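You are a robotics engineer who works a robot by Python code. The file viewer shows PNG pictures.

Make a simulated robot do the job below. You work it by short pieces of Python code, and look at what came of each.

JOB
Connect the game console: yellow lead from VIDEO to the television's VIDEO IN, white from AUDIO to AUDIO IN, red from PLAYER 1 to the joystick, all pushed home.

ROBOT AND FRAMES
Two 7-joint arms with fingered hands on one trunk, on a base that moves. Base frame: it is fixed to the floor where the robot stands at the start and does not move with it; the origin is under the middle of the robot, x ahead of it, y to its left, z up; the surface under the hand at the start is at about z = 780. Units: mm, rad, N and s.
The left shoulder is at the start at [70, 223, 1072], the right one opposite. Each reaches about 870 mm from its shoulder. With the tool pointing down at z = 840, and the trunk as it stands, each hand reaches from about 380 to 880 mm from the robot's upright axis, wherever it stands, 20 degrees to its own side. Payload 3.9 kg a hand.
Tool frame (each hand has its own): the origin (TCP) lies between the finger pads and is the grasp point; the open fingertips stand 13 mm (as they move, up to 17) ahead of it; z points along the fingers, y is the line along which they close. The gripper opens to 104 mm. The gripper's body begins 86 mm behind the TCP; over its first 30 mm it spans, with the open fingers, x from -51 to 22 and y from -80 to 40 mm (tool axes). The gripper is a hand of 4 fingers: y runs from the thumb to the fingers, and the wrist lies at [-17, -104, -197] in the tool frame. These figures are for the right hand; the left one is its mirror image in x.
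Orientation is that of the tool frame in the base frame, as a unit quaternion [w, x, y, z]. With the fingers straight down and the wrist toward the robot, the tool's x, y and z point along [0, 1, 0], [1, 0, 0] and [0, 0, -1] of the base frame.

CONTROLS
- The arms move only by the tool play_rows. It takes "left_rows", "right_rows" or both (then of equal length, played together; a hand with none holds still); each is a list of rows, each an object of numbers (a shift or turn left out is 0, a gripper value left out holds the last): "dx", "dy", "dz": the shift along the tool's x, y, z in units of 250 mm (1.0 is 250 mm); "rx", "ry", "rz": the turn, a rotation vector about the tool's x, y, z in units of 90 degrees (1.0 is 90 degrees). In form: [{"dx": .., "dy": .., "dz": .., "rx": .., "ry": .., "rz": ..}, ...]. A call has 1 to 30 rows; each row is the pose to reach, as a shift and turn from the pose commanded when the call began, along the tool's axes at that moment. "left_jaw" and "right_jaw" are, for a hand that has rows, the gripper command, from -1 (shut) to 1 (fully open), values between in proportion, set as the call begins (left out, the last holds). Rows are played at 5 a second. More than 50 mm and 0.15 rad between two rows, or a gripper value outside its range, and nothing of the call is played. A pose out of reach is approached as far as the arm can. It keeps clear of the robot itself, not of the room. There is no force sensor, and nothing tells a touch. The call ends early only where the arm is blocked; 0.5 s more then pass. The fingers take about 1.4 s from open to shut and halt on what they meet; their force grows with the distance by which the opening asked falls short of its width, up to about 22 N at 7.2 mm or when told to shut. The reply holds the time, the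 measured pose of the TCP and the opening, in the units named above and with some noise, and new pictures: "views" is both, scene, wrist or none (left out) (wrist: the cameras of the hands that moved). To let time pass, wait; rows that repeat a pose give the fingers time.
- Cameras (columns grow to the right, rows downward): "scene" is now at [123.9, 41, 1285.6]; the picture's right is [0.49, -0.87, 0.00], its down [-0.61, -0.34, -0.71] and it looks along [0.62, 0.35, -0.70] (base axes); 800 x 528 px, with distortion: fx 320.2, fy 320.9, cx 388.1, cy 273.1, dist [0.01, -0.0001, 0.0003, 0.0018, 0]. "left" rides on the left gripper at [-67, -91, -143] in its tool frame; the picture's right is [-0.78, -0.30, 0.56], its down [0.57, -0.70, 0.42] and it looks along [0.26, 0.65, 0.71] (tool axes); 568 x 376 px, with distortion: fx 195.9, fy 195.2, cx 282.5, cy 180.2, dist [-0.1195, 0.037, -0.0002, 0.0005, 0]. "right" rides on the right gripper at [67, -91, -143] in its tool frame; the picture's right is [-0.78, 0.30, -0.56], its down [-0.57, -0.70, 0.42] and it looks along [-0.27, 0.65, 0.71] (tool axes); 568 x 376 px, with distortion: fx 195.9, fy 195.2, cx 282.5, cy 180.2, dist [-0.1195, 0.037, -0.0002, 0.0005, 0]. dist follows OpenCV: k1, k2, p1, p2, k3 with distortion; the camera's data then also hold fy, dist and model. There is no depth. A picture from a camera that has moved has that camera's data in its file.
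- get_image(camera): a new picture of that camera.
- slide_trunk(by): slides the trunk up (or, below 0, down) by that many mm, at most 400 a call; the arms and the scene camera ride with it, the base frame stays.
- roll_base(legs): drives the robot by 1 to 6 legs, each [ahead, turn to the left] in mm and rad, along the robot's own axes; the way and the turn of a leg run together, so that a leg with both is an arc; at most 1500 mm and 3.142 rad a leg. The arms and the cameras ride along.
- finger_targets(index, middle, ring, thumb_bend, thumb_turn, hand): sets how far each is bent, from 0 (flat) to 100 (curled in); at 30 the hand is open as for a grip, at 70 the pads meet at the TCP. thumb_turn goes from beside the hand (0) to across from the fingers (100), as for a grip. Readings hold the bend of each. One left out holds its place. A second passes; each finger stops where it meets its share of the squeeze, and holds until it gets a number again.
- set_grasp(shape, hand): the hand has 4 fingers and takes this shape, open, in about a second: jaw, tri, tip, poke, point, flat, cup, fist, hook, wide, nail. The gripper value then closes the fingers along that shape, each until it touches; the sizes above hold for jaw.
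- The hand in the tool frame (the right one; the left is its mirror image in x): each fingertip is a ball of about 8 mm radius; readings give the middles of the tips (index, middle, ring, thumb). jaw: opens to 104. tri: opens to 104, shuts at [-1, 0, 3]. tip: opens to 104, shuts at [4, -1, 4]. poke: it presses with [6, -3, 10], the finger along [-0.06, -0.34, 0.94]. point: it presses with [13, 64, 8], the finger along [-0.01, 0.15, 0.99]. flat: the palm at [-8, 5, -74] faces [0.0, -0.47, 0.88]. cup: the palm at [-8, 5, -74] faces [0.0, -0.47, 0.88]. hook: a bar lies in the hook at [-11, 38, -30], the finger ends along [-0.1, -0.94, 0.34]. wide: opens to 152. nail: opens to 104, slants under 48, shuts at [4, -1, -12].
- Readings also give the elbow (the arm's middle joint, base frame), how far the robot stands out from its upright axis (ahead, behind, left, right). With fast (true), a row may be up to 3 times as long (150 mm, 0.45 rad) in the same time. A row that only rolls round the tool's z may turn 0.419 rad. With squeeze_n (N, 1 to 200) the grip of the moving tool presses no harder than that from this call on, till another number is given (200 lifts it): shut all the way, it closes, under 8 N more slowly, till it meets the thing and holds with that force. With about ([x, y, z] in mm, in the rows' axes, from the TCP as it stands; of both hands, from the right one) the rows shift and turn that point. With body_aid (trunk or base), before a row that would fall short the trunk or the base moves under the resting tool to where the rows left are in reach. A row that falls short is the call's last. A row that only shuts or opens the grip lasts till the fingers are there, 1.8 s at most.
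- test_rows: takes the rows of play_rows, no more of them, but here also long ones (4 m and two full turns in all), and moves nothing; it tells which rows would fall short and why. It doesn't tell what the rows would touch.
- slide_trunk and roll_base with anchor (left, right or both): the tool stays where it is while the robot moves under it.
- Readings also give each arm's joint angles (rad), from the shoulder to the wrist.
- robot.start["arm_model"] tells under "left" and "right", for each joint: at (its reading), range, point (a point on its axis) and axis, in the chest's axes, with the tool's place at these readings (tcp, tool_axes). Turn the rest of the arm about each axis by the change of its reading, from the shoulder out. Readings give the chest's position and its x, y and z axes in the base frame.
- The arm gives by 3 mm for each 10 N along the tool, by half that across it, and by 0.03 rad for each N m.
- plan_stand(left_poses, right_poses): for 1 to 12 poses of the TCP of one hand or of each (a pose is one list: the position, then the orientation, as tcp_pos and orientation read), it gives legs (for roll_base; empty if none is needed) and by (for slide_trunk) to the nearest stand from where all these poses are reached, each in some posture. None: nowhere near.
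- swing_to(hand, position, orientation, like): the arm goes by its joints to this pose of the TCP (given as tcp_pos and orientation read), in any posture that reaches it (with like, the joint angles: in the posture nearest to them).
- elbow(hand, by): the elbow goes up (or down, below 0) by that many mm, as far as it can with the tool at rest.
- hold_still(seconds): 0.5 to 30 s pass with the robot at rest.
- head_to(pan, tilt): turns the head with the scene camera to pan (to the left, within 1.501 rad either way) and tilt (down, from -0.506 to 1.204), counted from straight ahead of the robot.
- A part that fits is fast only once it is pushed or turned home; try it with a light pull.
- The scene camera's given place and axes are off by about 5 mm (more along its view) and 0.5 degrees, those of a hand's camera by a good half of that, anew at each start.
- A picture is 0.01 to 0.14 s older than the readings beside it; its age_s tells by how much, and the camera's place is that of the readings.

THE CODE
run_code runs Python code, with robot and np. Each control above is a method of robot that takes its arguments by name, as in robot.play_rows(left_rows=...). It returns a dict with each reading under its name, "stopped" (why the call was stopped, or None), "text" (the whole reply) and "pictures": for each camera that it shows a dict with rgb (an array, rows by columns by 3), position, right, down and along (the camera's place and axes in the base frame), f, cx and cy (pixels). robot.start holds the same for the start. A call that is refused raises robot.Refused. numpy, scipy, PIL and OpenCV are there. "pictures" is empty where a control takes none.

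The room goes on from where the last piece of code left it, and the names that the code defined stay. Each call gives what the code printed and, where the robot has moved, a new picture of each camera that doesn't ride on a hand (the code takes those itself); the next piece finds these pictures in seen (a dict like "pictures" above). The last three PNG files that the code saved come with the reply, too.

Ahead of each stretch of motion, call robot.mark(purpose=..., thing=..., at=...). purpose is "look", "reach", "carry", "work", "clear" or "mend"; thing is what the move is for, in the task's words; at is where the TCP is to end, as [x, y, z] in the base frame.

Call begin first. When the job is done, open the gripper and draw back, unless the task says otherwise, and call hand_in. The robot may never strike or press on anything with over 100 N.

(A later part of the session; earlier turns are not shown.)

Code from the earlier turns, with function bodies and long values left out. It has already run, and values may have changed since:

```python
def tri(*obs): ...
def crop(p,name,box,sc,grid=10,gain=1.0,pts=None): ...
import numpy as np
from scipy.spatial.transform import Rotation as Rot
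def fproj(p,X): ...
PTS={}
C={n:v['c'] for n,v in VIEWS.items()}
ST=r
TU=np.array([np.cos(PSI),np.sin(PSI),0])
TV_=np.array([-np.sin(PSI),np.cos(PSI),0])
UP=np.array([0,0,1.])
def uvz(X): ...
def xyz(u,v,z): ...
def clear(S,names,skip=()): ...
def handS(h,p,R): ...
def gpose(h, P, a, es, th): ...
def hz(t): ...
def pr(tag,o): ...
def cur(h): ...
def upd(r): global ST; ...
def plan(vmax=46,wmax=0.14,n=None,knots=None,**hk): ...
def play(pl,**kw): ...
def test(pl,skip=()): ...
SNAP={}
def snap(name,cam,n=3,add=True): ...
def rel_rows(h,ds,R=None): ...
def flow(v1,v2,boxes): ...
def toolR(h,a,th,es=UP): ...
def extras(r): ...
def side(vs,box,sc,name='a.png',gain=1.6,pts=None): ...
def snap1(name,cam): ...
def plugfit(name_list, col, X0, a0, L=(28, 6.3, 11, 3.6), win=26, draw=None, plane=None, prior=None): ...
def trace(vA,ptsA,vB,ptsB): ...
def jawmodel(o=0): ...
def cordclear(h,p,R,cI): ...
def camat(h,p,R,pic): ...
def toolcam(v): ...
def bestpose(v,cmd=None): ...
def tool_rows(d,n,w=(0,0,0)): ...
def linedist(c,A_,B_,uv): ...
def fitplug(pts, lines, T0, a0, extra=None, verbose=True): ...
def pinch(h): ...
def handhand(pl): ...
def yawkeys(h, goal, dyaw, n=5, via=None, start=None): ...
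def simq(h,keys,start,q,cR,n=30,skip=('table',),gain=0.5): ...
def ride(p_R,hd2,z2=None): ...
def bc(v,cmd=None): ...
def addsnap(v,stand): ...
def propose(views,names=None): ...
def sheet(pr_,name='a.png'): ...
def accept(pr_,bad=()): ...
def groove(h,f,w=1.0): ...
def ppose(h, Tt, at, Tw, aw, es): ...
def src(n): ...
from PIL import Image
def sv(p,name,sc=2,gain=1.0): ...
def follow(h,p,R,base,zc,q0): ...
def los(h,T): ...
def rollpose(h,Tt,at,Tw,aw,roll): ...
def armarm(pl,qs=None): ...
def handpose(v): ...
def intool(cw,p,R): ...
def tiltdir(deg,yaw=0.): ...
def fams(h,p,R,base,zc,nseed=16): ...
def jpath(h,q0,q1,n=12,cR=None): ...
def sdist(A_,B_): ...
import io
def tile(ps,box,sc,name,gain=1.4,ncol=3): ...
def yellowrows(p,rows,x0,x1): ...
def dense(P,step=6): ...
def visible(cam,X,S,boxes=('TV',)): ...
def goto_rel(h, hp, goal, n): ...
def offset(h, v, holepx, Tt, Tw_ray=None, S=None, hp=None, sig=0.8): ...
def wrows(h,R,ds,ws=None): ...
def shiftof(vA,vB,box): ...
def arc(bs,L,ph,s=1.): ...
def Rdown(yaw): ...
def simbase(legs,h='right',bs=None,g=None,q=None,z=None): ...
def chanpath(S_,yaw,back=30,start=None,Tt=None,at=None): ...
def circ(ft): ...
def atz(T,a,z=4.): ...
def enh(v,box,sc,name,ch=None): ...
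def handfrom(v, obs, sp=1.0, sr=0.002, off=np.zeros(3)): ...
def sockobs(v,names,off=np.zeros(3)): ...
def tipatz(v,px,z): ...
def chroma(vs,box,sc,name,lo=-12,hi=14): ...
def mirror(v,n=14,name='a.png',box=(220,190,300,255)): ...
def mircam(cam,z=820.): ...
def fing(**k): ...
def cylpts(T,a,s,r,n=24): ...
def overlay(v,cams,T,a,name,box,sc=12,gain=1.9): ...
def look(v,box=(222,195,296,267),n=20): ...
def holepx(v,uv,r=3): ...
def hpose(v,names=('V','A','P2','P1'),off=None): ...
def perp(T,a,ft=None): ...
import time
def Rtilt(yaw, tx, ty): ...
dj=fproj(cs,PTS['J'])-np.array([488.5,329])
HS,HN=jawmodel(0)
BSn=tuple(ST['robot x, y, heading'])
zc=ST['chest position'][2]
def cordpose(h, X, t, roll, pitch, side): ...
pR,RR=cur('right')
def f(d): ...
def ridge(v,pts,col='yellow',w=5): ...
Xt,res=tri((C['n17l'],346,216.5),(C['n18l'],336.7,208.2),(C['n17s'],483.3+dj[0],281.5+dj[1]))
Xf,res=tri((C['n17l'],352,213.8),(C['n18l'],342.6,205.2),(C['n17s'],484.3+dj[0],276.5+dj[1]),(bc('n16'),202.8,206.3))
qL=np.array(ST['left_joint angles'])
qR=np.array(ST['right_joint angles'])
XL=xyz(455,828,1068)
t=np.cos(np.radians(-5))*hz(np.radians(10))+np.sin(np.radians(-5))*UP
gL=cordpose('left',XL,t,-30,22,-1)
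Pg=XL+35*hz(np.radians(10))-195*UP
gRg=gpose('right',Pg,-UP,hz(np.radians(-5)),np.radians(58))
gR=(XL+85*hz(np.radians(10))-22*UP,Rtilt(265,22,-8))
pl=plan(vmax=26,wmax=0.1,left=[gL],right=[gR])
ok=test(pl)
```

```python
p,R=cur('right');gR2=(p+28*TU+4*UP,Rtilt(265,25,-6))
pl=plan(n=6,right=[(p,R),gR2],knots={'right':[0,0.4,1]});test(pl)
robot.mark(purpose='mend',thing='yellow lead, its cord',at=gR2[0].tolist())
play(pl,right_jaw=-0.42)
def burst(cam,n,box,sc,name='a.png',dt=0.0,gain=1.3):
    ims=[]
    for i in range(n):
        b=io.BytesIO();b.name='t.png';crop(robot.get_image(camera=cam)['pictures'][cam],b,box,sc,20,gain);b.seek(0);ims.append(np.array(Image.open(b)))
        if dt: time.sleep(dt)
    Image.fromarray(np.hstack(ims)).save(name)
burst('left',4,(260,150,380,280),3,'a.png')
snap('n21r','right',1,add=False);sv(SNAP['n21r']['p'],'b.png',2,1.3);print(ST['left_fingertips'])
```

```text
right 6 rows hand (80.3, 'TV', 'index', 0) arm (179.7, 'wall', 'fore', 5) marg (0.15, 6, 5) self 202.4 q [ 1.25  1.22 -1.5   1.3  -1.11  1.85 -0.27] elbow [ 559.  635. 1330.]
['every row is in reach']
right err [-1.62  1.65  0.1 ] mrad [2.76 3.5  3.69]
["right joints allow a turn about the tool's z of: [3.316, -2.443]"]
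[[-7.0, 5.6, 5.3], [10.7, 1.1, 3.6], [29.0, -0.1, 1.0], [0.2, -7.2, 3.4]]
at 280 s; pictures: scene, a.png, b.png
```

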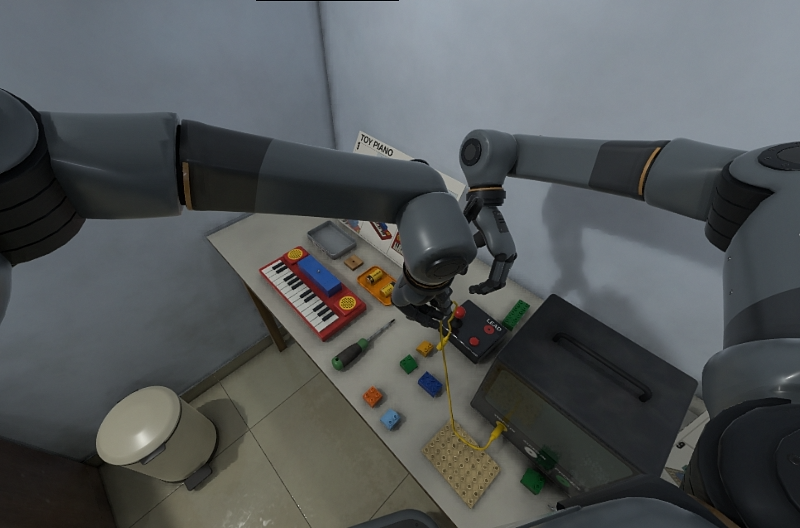

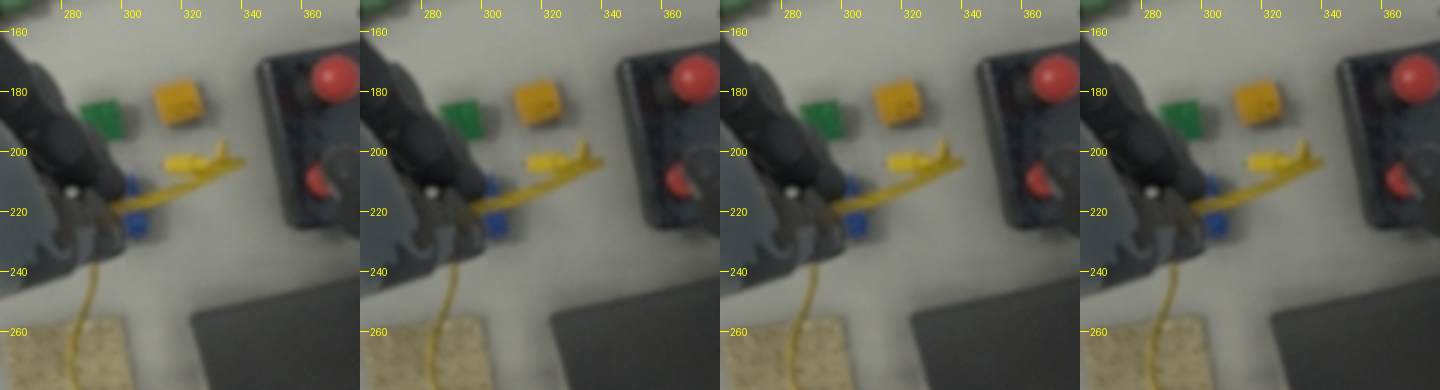

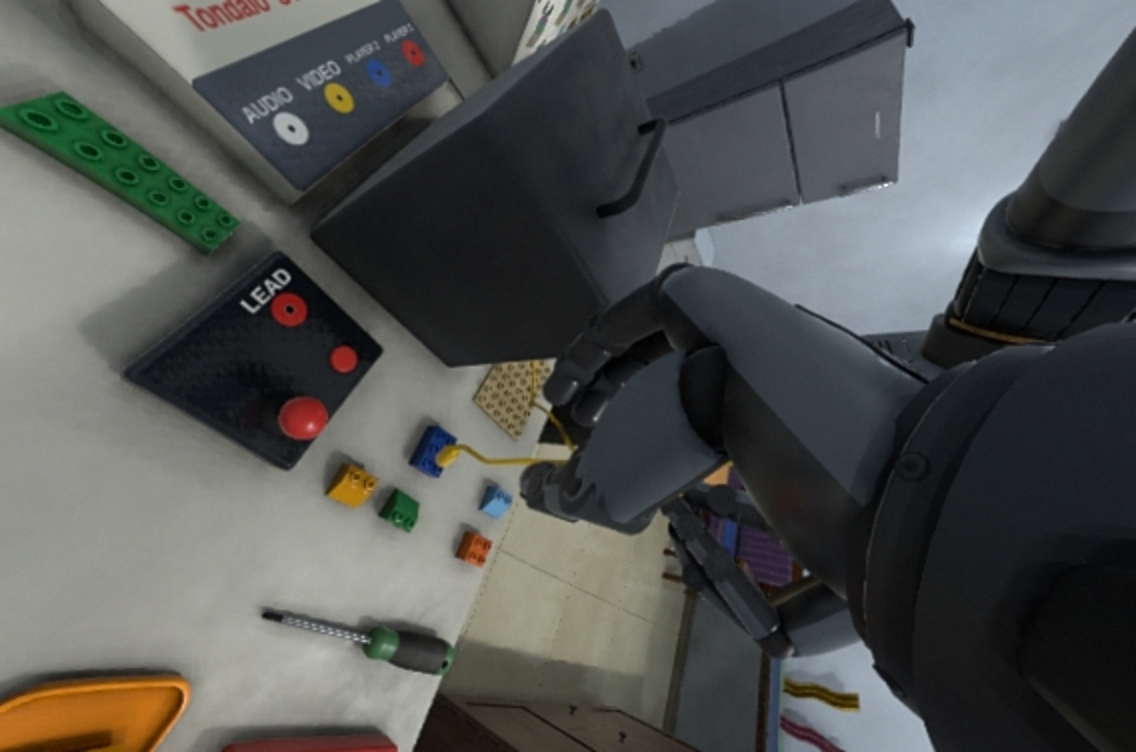

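```python
upd(robot.hold_still(seconds=2.5))
def snap3(k,n=4):
    for cam,s in(('left','l'),('right','r'),('scene','s')):
        snap(k+s,cam,n,add=False)
        if cam!='scene': C[k+s]=bc(k+s)
def multi(items,name='a.png',gain=1.4):
    ims=[]
    for v,box,sc,pts in items:
        b=io.BytesIO();b.name='t.png';crop(SNAP[v]['p'],b,box,sc,5 if sc>=7 else 10,gain,pts=pts);b.seek(0);ims.append(np.array(Image.open(b)))
    H=max(i.shape[0] for i in ims);Image.fromarray(np.hstack([np.pad(i,((0,H-i.shape[0]),(0,4),(0,0))) for i in ims])).save(name)
snap3('n22')
multi([('n22l',(300,180,350,230),10,None),('n22r',(205,205,255,255),10,None),('n22s',(420,315,470,365),10,None)])
```

```text
at 283 s; pictures: scene, a.png
```

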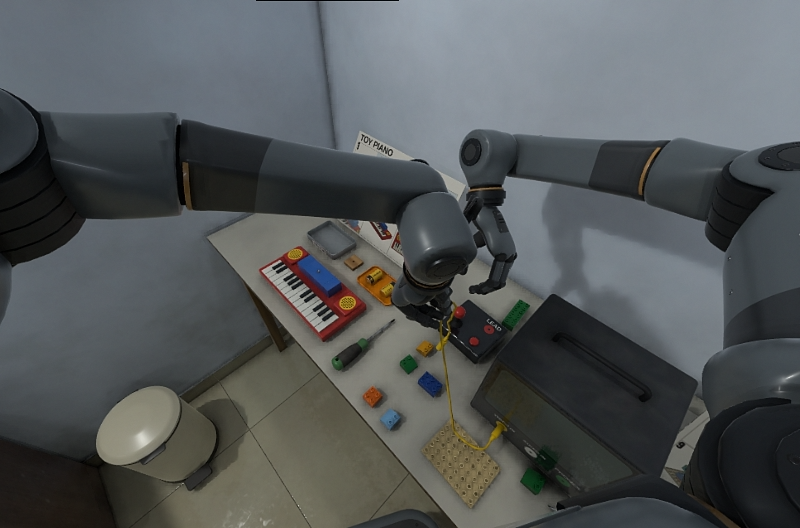

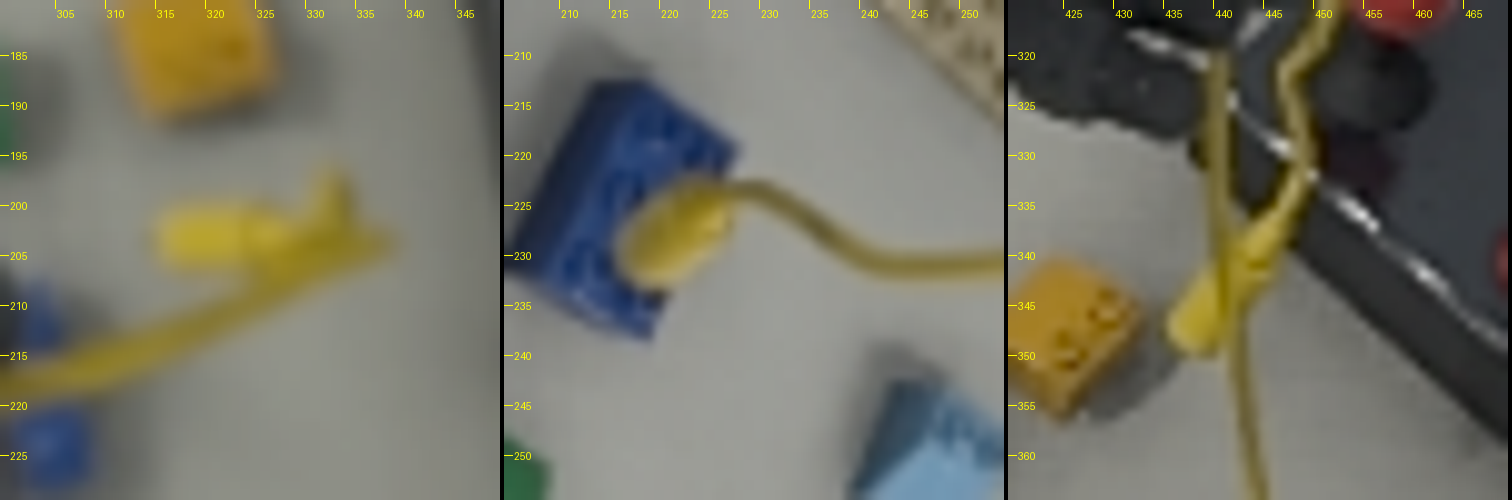

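```python
A_=lambda *x:np.array(x,float)
cs=C['n22s'];djs=fproj(cs,PTS['J'])-A_(488.5,329)
Th,ah=fitplug([(C['n22l'],14,A_(318,203.5),0.7),(C['n22l'],42,A_(324.5,202.5),1.0),(C['n22r'],14,A_(218.7,229.7),0.7),(C['n22r'],42,A_(223,225.8),1.0),(cs,14,A_(437.8,347.7)+djs,0.7),(cs,42,A_(443.7,340)+djs,1.0),(cs,53,A_(446,337)+djs,1.0)],[],Pg-30*UP,-UP)
print(uvz(Th),uvz(Th-30*ah),ah@TU,ah@TV_)
def ov2(v,cam,T,a,box,sc=10,gain=1.4):
    b=io.BytesIO();b.name='t.png';overlay(v,[cam] if isinstance(cam,dict) else cam,T,a,b,box,sc,gain);b.seek(0);return np.array(Image.open(b))
def hcat(ims,name='a.png'):
    H=max(i.shape[0] for i in ims);Image.fromarray(np.hstack([np.pad(i,((0,H-i.shape[0]),(0,4),(0,0))) for i in ims])).save(name)
hcat([ov2('n22l',C['n22l'],Th,ah,(300,180,350,230)),ov2('n22r',C['n22r'],Th,ah,(205,205,255,255)),ov2('n22s',cs,Th,ah,(420,315,470,365))])
```

```text
tip [422.82 875.33 856.55] a [-0.43  0.06 -0.9 ] res [ 0.   0.1  1.1  0.8 -0.4  0.2  0.5  0.7 -0.2  0.5 -0.2 -0.1 -0.1 -0.4] sd [1.31 1.21 1.33 3.14 2.92]
[488.9  840.21 856.55] [501.62 837.3  883.57] -0.42386679741247385 0.09704322477375879
at 283 s; pictures: a.png
```

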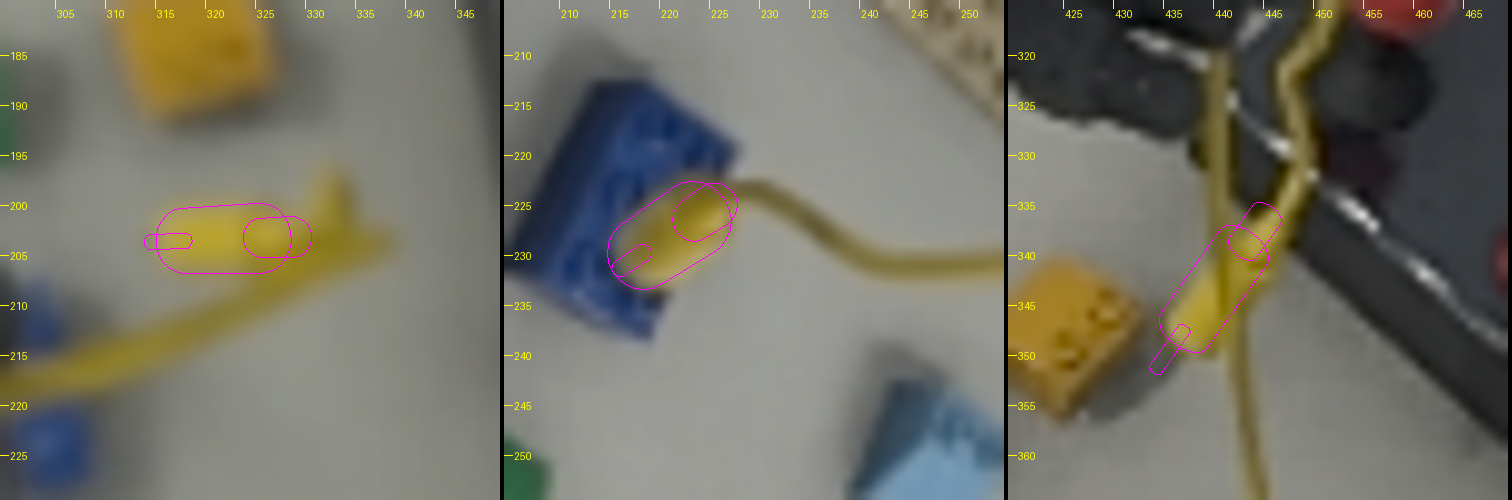

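```python
crop(SNAP['n22s']['p'],'a.png',(425,285,475,355),10,5,1.5)
cI=trace('n22r',ridge('n22r',[(227,223.5),(230,223.5),(235,226.5),(241,230.7),(254,230.7),(264,230.5)],w=3),'n22s',A_((446,337),(449,331),(447,323),(451,317),(453,310),(451,303))+djs);print(np.c_[uvz(cI[:,:3]),cI[:,3]].round(1))
cordH=dense(np.vstack([Th-53*ah,cI[:,:3],xyz(495,838,1055),cur('left')[0]]))
Pp=Th-30*ah
for ey in (-15,0,10):
  for th in (70,75,80):
    g=gpose('right',Pp,ah,hz(np.radians(ey)),np.radians(th));o_=follow('right',*g,BSn,zc,ST['right_joint angles'])
    pr((ey,th,clear(handS('right',*g),HN),cordclear('right',*g,cordH),round(sdist(handS('right',*g),handS('left',*cur('left'))))),o_)
```

```text
[[521.1 839.  920.7   0. ]
 [513.3 833.9 915.3   0. ]
 [516.1 837.6 932.8   0.1]
 [516.  842.1 948.8   0.1]
 [508.6 837.7 965.6   0. ]
 [505.8 834.3 980.2   0. ]]
(-15, 70, (38.6, 'knob', 'thumb'), np.float64(17.7), 99) (88.2, 'TV', 'fore') 176.7 0.39 6 [ 1.2   0.85 -2.15  0.93 -0.45  1.62 -0.68] [ 519.  707. 1263.]
(-15, 75, (43.8, 'knob', 'thumb'), np.float64(10.6), 92) (96.0, 'TV', 'fore') 179.3 0.44 6 [ 1.21  0.89 -2.09  0.99 -0.55  1.57 -0.57] [ 523.  703. 1270.]
(-15, 80, (48.3, 'knob', 'thumb'), np.float64(2.6), 85) (102.9, 'TV', 'fore') 181.1 0.47 6 [ 1.22  0.91 -2.03  1.05 -0.65  1.53 -0.46] [ 526.  700. 1275.]
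(0, 70, (46.3, 'knob', 'thumb'), np.float64(20.2), 99) (105.3, 'TV', 'fore') 175.8 0.42 6 [ 1.24  0.85 -2.1   0.97 -0.65  1.59 -0.82] [ 516.  714. 1271.]
(0, 75, (51.6, 'knob', 'thumb'), np.float64(13.6), 90) (110.6, 'TV', 'fore') 179.3 0.47 6 [ 1.24  0.89 -2.04  1.05 -0.75  1.54 -0.71] [ 522.  707. 1278.]
(0, 80, (56.8, 'knob', 'thumb'), np.float64(6.6), 81) (118.3, 'TV', 'fore') 181.2 0.53 6 [ 1.27  0.91 -2.04  1.12 -0.81  1.48 -0.61] [ 525.  705. 1289.]
(10, 70, (48.3, 'knob', 'palm'), np.float64(21.4), 95) (116.7, 'TV', 'fore') 176.0 0.46 6 [ 1.28  0.85 -2.09  1.02 -0.76  1.55 -0.92] [ 516.  718. 1281.]
(10, 75, (55.1, 'knob', 'palm'), np.float64(14.3), 84) (120.3, 'TV', 'fore') 179.8 0.51 6 [ 1.28  0.9  -2.03  1.11 -0.86  1.5  -0.8 ] [ 522.  709. 1288.]
(10, 80, (61.2, 'knob', 'index'), np.float64(7.3), 71) (123.0, 'TV', 'fore') 182.8 0.55 6 [ 1.27  0.94 -1.98  1.18 -0.96  1.45 -0.68] [ 528.  702. 1293.]
at 283 s; pictures: a.png
```

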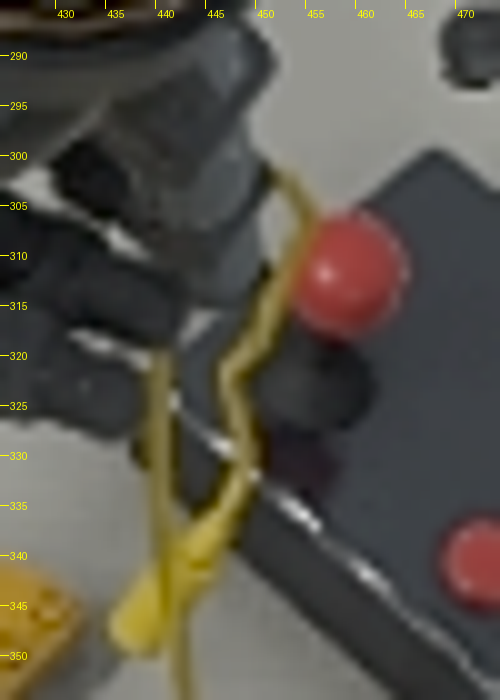

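```python
g=gpose('right',Pp,ah,hz(0),np.radians(76));pre=(g[0]-28*g[1][:,2]+12*g[1][:,0],g[1])
pl=plan(vmax=30,wmax=0.1,right=[(pre[0]+xyz(22,0,55)-xyz(0,0,0),g[1]),pre]);ok=test(pl);handhand(pl);print([cordclear('right',*x,cordH) for x in pl['right']])
if ok:
    robot.mark(purpose='mend',thing='yellow lead, console plug',at=pre[0].tolist())
    play(pl);snap3('n23')
    hcat([ov2('n23l',C['n23l'],Th,ah,(300,180,350,230)),ov2('n23r',C['n23r'],Th,ah,(235,195,295,255),9),ov2('n23s',C['n23s'],Th,ah,(420,315,470,365))])
```

```text
right 8 rows hand (44.6, 'knob', 'thumb', 7) arm (99.2, 'handle', 'fore', 7) marg (0.17, 6, 0) self 182.9 q [ 1.05  0.94 -1.6   0.98 -1.07  1.72 -0.64] elbow [ 533.  676. 1247.]
['every row is in reach']
hand-hand (66, 0) tcp dist 117 187
[np.float64(89.9), np.float64(80.8), np.float64(74.7), np.float64(70.1), np.float64(62.2), np.float64(51.2), np.float64(42.1), np.float64(38.4)]
right err [-0.82  0.06 -1.35] mrad [ 1.22 -3.06 -5.1 ]
["right joints allow a turn about the tool's z of: [4.189, -2.094]"]
at 285 s; pictures: scene, a.png
```

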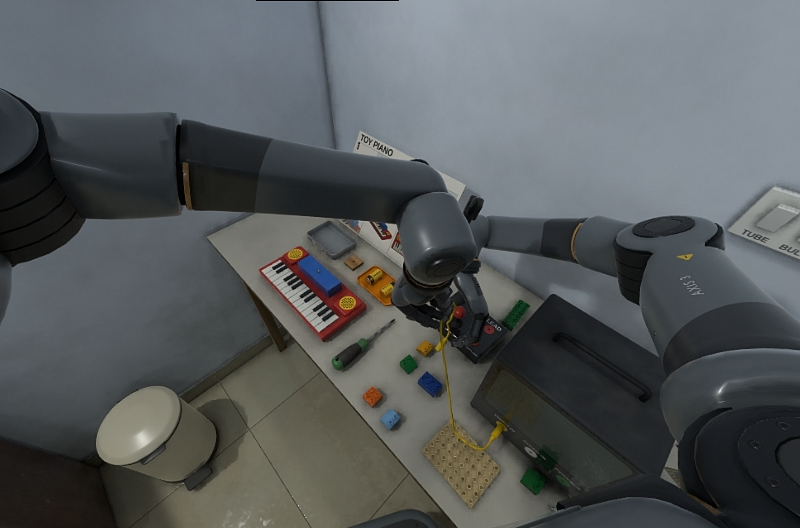

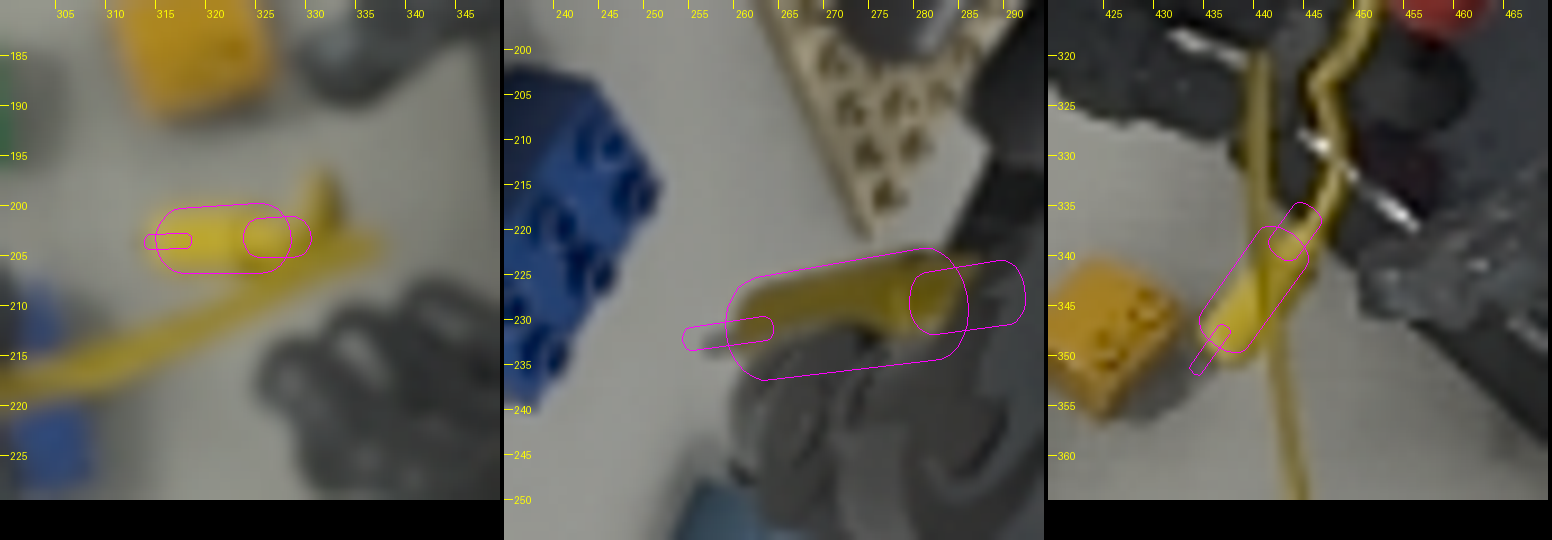

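```python
hpR=bestpose('n23r');ft=np.array(ST['right_fingertips'])@hpR[1].T+hpR[0]
multi([('n23l',(300,170,360,235),10,fproj(C['n23l'],ft)),('n23s',(425,315,475,365),10,fproj(C['n23s'],ft)-djs)],'b.png')
Th2,ah2=fitplug([(C['n23l'],14,A_(317.3,203.7),0.7),(C['n23l'],42,A_(323.8,202.7),1.0),(C['n23r'],0,A_(256.3,232.8),0.7),(C['n23r'],14,A_(264.5,231.2),0.7),(C['n23s'],14,A_(437.2,348)+djs,0.7),(C['n23s'],42,A_(443.2,340.3)+djs,1.0),(C['n23s'],53,A_(445.5,337.3)+djs,1.0)],[(C['n23r'],A_(280,228.3),0.7)],Th,ah)
print('in tool',hpR[1].T@(Th2-30*ah2-hpR[0]),hpR[1].T@ah2)
hcat([ov2('n23l',C['n23l'],Th2,ah2,(300,180,350,230)),ov2('n23r',C['n23r'],Th2,ah2,(235,195,295,255),9),ov2('n23s',C['n23s'],Th2,ah2,(420,315,470,365))])
```

```text
tip [421.41 874.99 857.02] a [-0.44  0.07 -0.9 ] res [ 0.1  0.3  1.3  1.  -0.1 -0.1 -0.3  0.4  0.3  0.7  0.2  0.   0.3 -0.3 -0.8] sd [1.11 0.84 0.72 1.77 2.59]
in tool [-13.34   0.89  29.17] [ 0.23 -0.    0.97]
at 285 s; pictures: b.png, a.png
```

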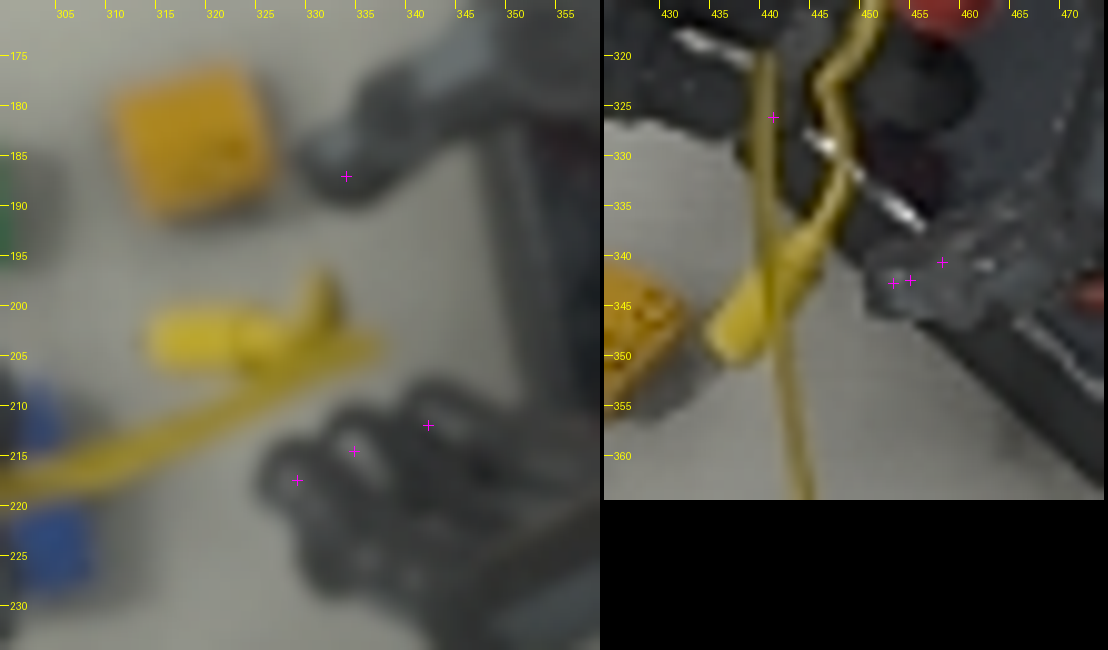

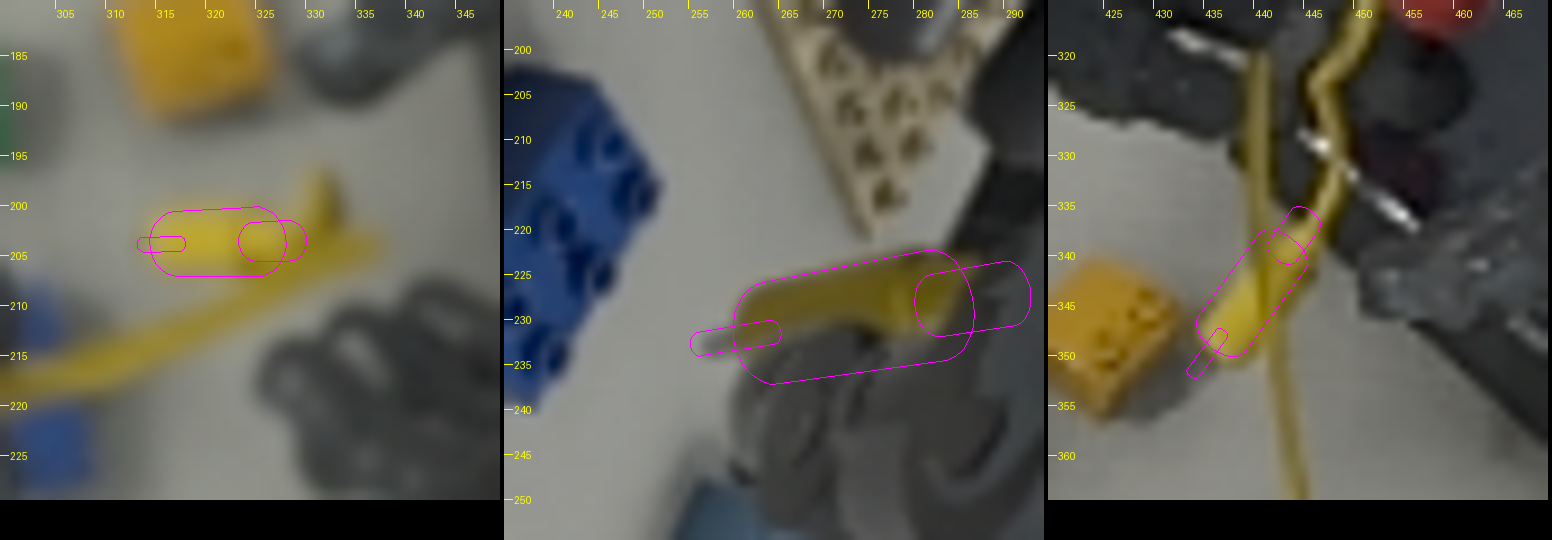

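```python
p,R=cur('right');d=np.array([-12.6,-0.3,26.8])
robot.mark(purpose='mend',thing='yellow lead, console plug',at=(p+R@d).tolist())
r=upd(robot.play_rows(right_rows=tool_rows(d,4)));snap3('n24')
hpR=bestpose('n24r');print('in tool',hpR[1].T@(Th2-30*ah2-hpR[0]),hpR[1].T@ah2)
hcat([ov2('n24l',C['n24l'],Th2,ah2,(300,180,350,230)),ov2('n24r',C['n24r'],Th2,ah2,(245,185,305,245),9),ov2('n24s',C['n24s'],Th2,ah2,(420,315,470,365))])
```

```text
in tool [-1.73  0.6   4.13] [ 0.23 -0.    0.97]
at 286 s; pictures: scene, a.png
```

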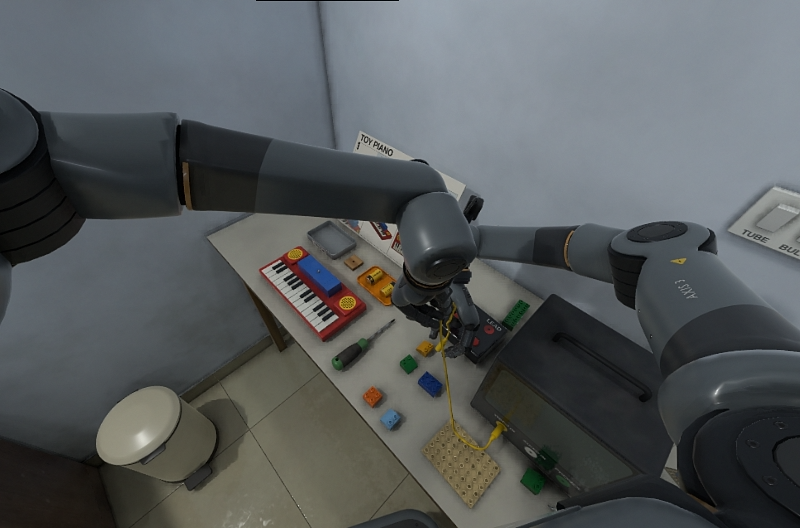

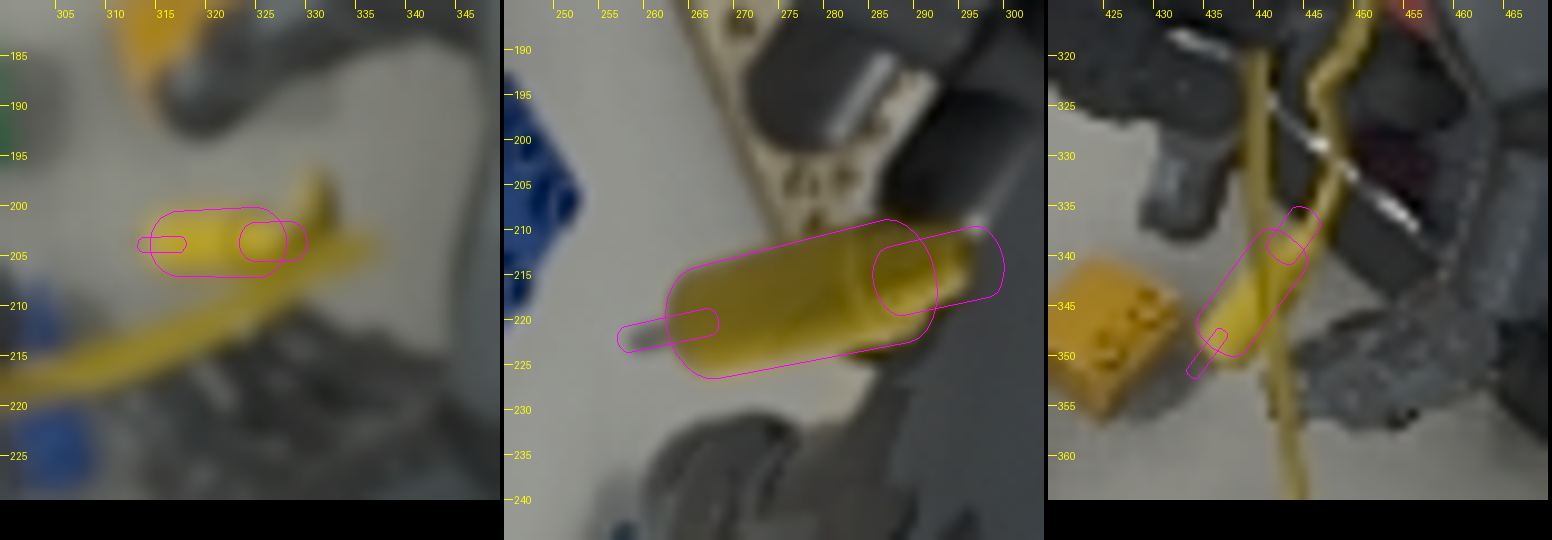

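```python
r=upd(robot.play_rows(right_rows=tool_rows([-1.2,0,1.0],1),right_jaw=-1,squeeze_n=7));print(r['time'],r['right_fingertips'],r['right_width'])
r=upd(robot.hold_still(seconds=0.8));print(r['time'],r['right_fingertips'],r['right_width'])
snap3('n25',6)
multi([('n25l',(295,180,345,230),10,None),('n25r',(245,190,305,250),9,None),('n25s',(420,320,470,370),10,None)])
```

```text
286.5 [[8.7, 17.8, 4.3], [-11.0, 15.7, 3.8], [-31.2, 18.2, 0.3], [0.4, -19.5, 2.8]] 21.2
287.4 [[7.4, 10.7, 4.5], [-11.2, 7.0, 4.0], [-29.8, 4.6, -0.3], [-0.7, -12.2, 4.5]] 6.0
at 287 s; pictures: scene, a.png
```

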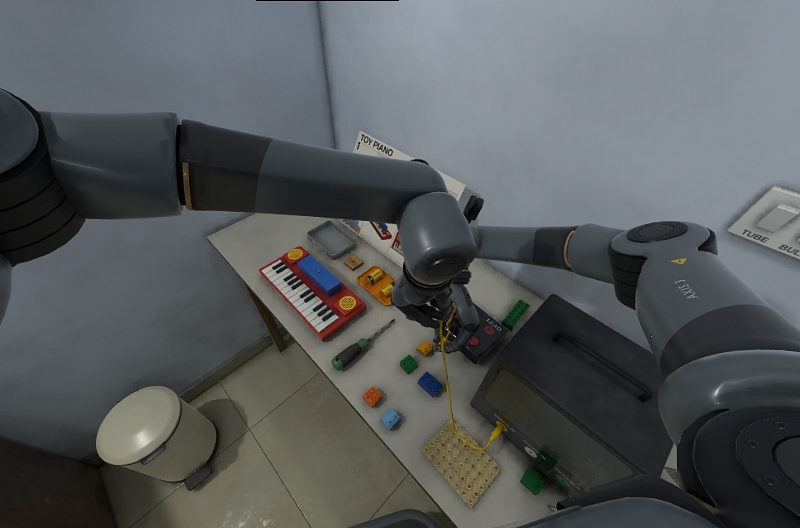

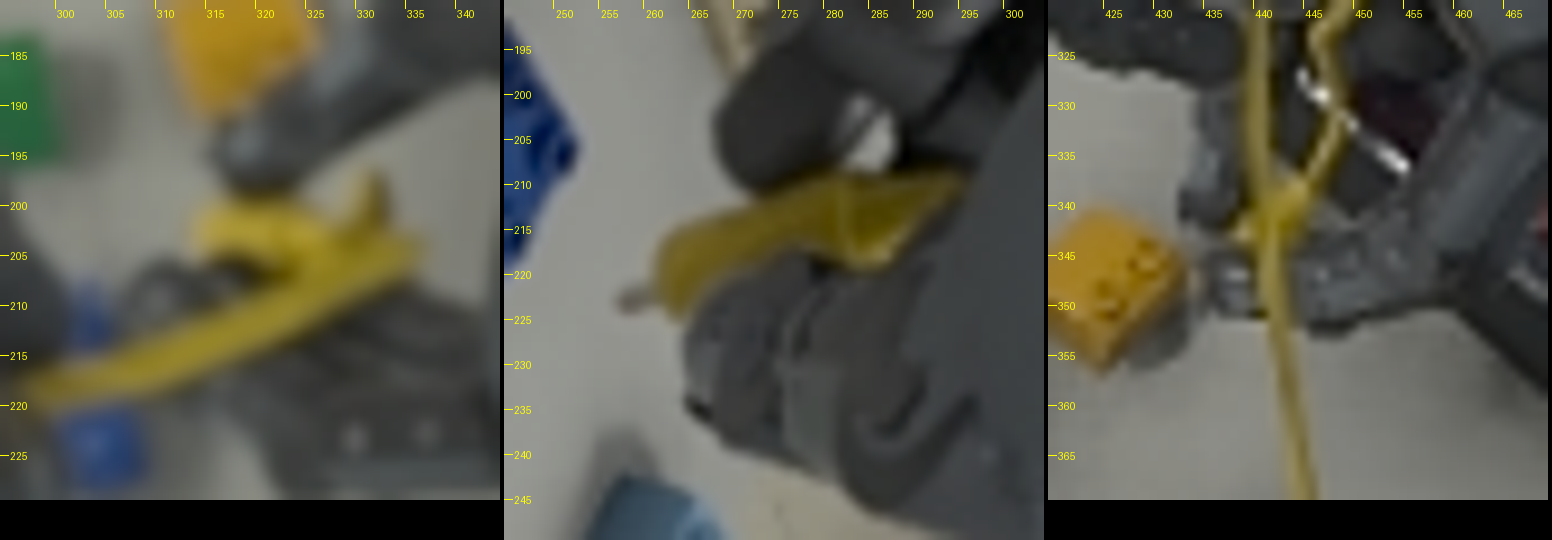

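```python
print(ST['right_bend'])
r=upd(robot.play_rows(right_rows=[{}],squeeze_n=15));print(r['time'],r['right_bend'],r['right_fingertips'],r['right_width'])
fing(index=71,middle=72,thumb_bend=74,thumb_turn=100)
snap3('n26',6)
multi([('n26l',(295,180,345,230),10,None),('n26r',(245,190,305,250),9,None),('n26s',(420,320,470,370),10,None)])
```

```text
[68.0, 70.0, 71.0, 67.0, 100.0]
288.0 [67.0, 70.0, 71.0, 68.0, 100.0] [[7.4, 10.7, 4.5], [-11.2, 7.0, 4.0], [-30.0, 3.8, 0.5], [0.0, -10.3, 1.6]] 4.0
288.9 None [65.0, 71.0, 71.0, 70.0, 100.0] [[8.2, 12.3, 5.1], [-10.9, 6.6, 2.7], [-30.0, 3.8, 0.5], [0.2, -9.4, 3.1]] 8.0
at 294 s; pictures: scene, a.png
```

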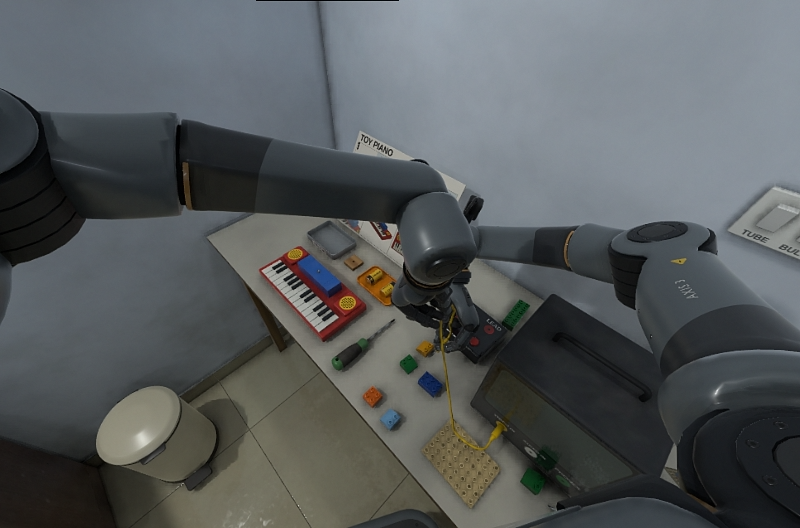

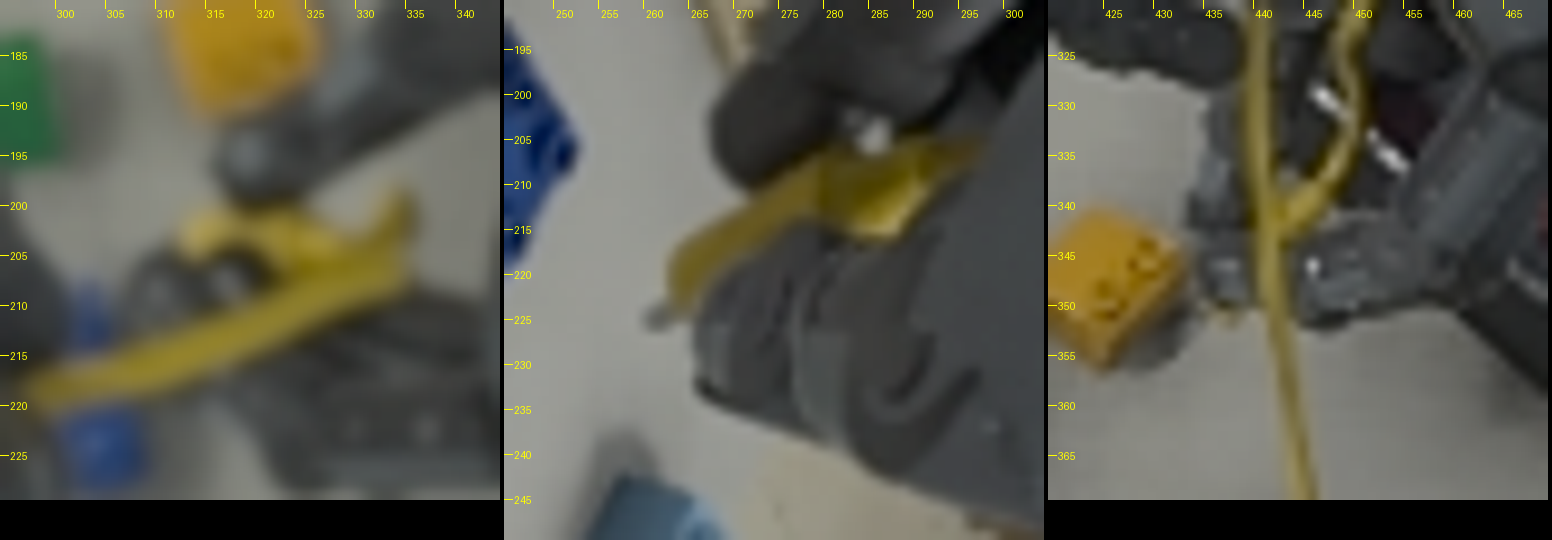

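```python
r=upd(robot.hold_still(seconds=0.5));print(r['time'],r['right_bend'],r['right_fingertips'],r['right_width'])
snap3('n27',6)
multi([('n25r',(245,190,305,250),8,None),('n26r',(245,190,305,250),8,None),('n27r',(245,190,305,250),8,None)])
print(circ(ST['right_fingertips']))
```

```text
297.8 [65.0, 71.0, 71.0, 70.0, 100.0] [[8.2, 12.3, 5.1], [-11.0, 6.4, 1.5], [-30.0, 3.8, 0.5], [0.2, -9.4, 3.1]] 8.2
(array([0.62, 2.77]), np.float64(12.17629444696661))
at 301 s; pictures: scene, a.png
```

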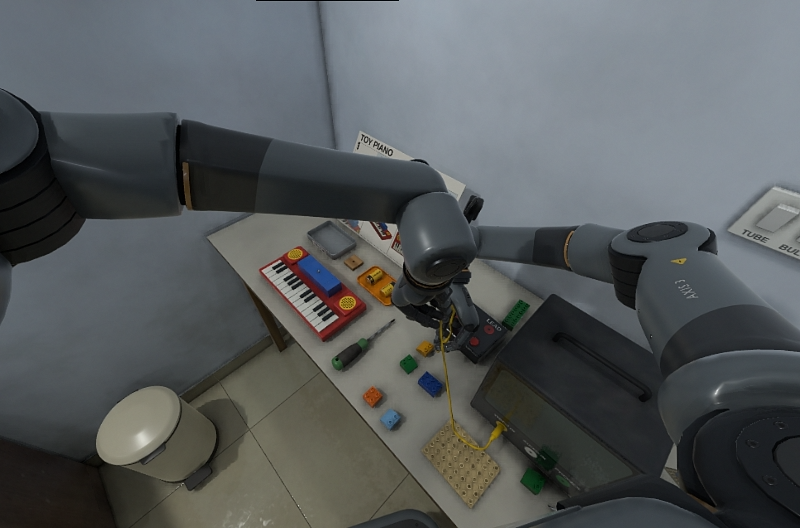

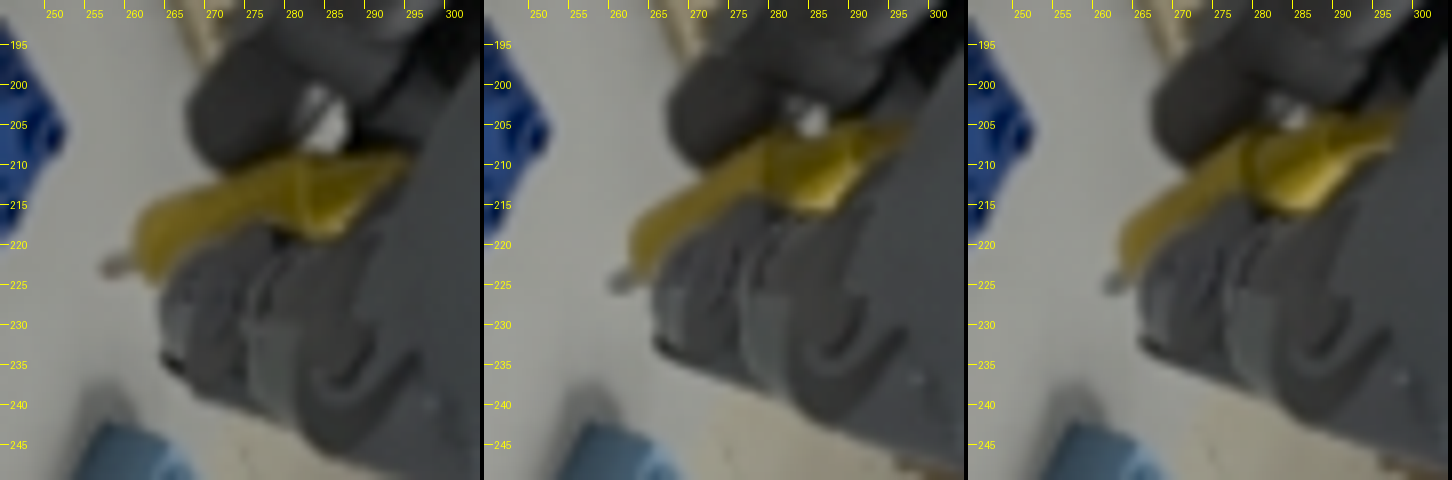

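```python
fing(middle=69,index=70.5,thumb_bend=72)
snap('n28r','right',3,add=False)
multi([('n25r',(245,190,305,250),8,None),('n27r',(245,190,305,250),8,None),('n28r',(245,190,305,250),8,None)])
print(circ(ST['right_fingertips']))
```

```text
301.9 None [61.0, 65.0, 71.0, 71.0, 100.0] [[8.0, 15.8, 5.5], [-11.5, 13.5, 4.3], [-30.0, 3.8, 0.5], [1.1, -3.8, 1.2]] 7.5
(array([-0.96,  7.94]), np.float64(11.918316532533984))
at 303 s; pictures: scene, a.png
```

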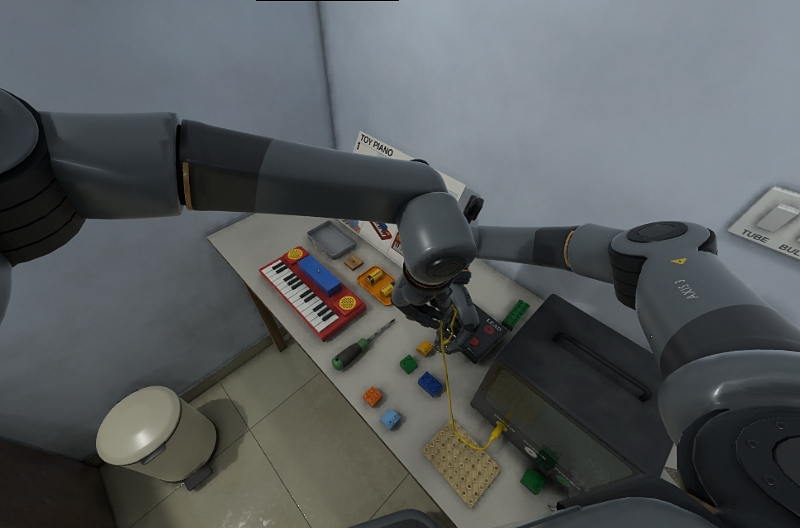

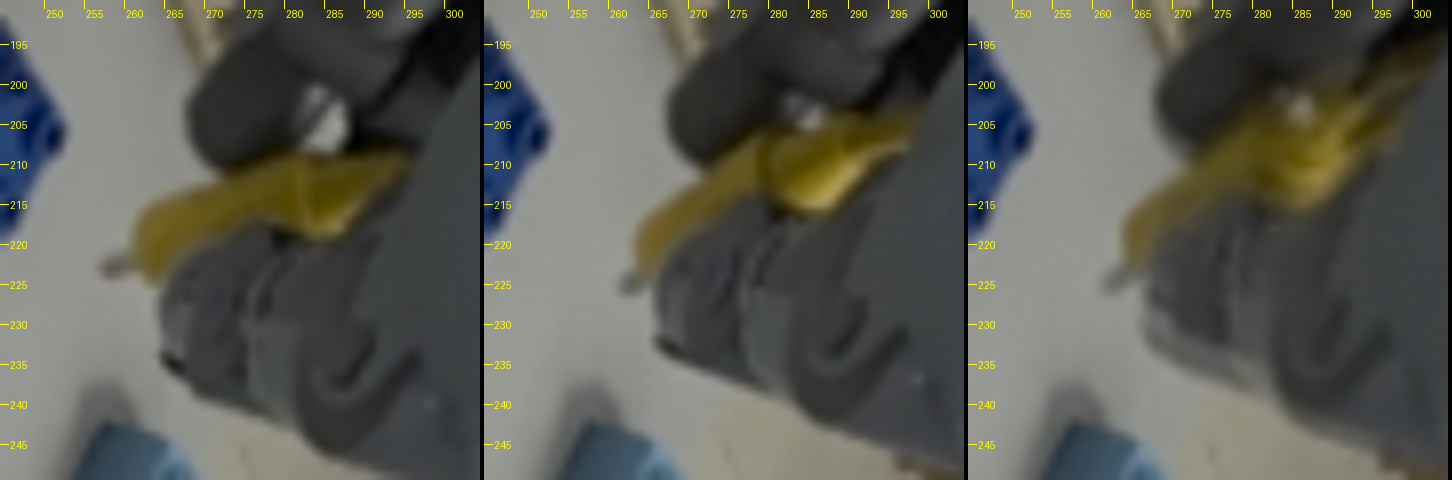

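```python
r=upd(robot.hold_still(seconds=0.5));print(r['time'],r['right_bend'],r['right_fingertips'],r['right_width'])
snap('n29r','right',2,add=False)
multi([('n25r',(245,190,305,250),8,None),('n27r',(245,190,305,250),8,None),('n29r',(245,190,305,250),8,None)])
print(circ(ST['right_fingertips']))
```

```text
306.8 [64.0, 67.0, 71.0, 70.0, 100.0] [[7.2, 14.4, 5.2], [-10.6, 10.5, 4.2], [-30.0, 3.8, 0.5], [-0.6, -7.7, 2.6]] 8.3
(array([0.04, 4.5 ]), np.float64(12.21680190446111))
at 307 s; pictures: scene, a.png
```

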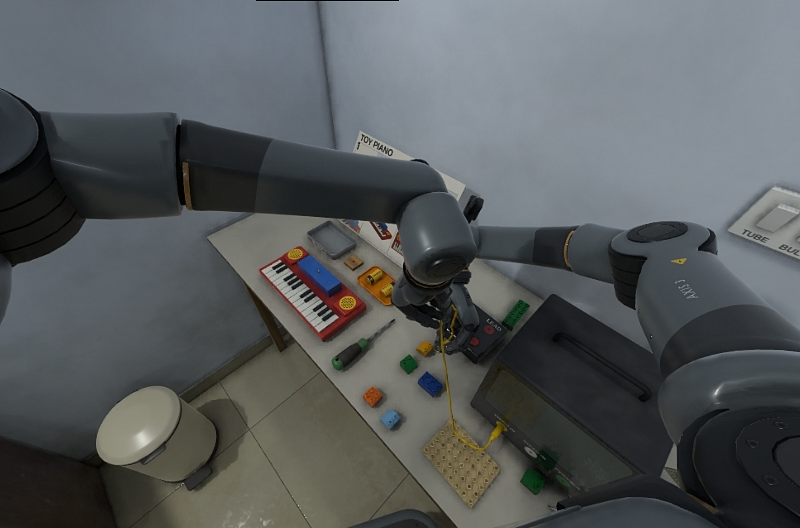

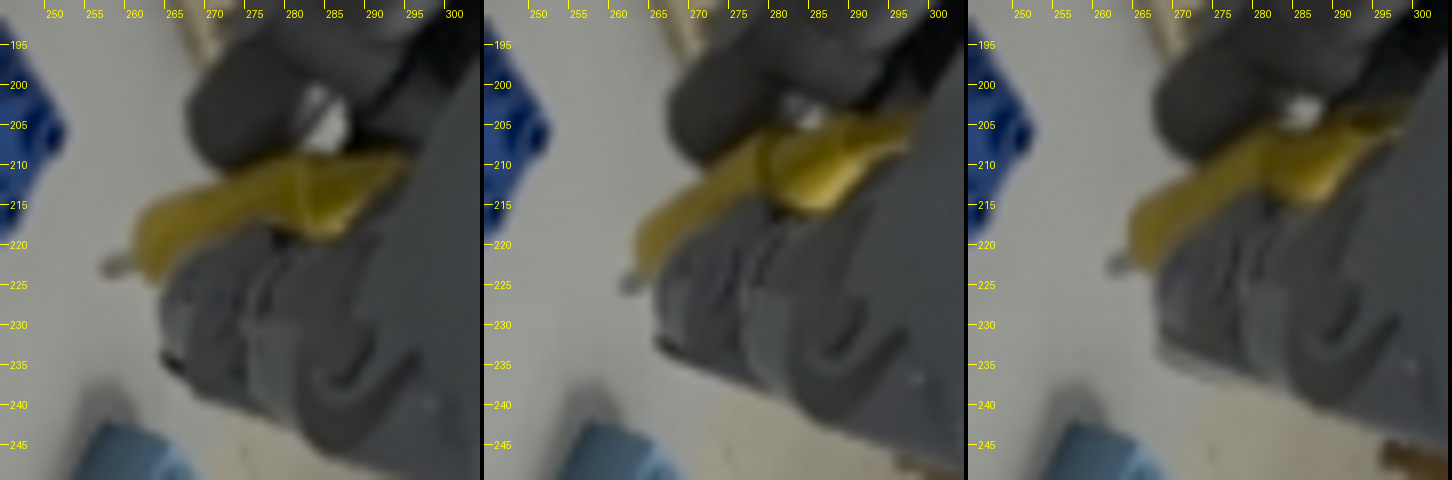

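```python
snap3('n30',6);ctR=toolcam('n30r');hpR=bestpose('n30r')
multi([('n30l',(295,180,345,230),10,None),('n30r',(252,192,302,242),12,None),('n30s',(425,325,460,365),10,None)]);print(ST['time'])
```

```text
306.8
at 307 s; pictures: a.png
```

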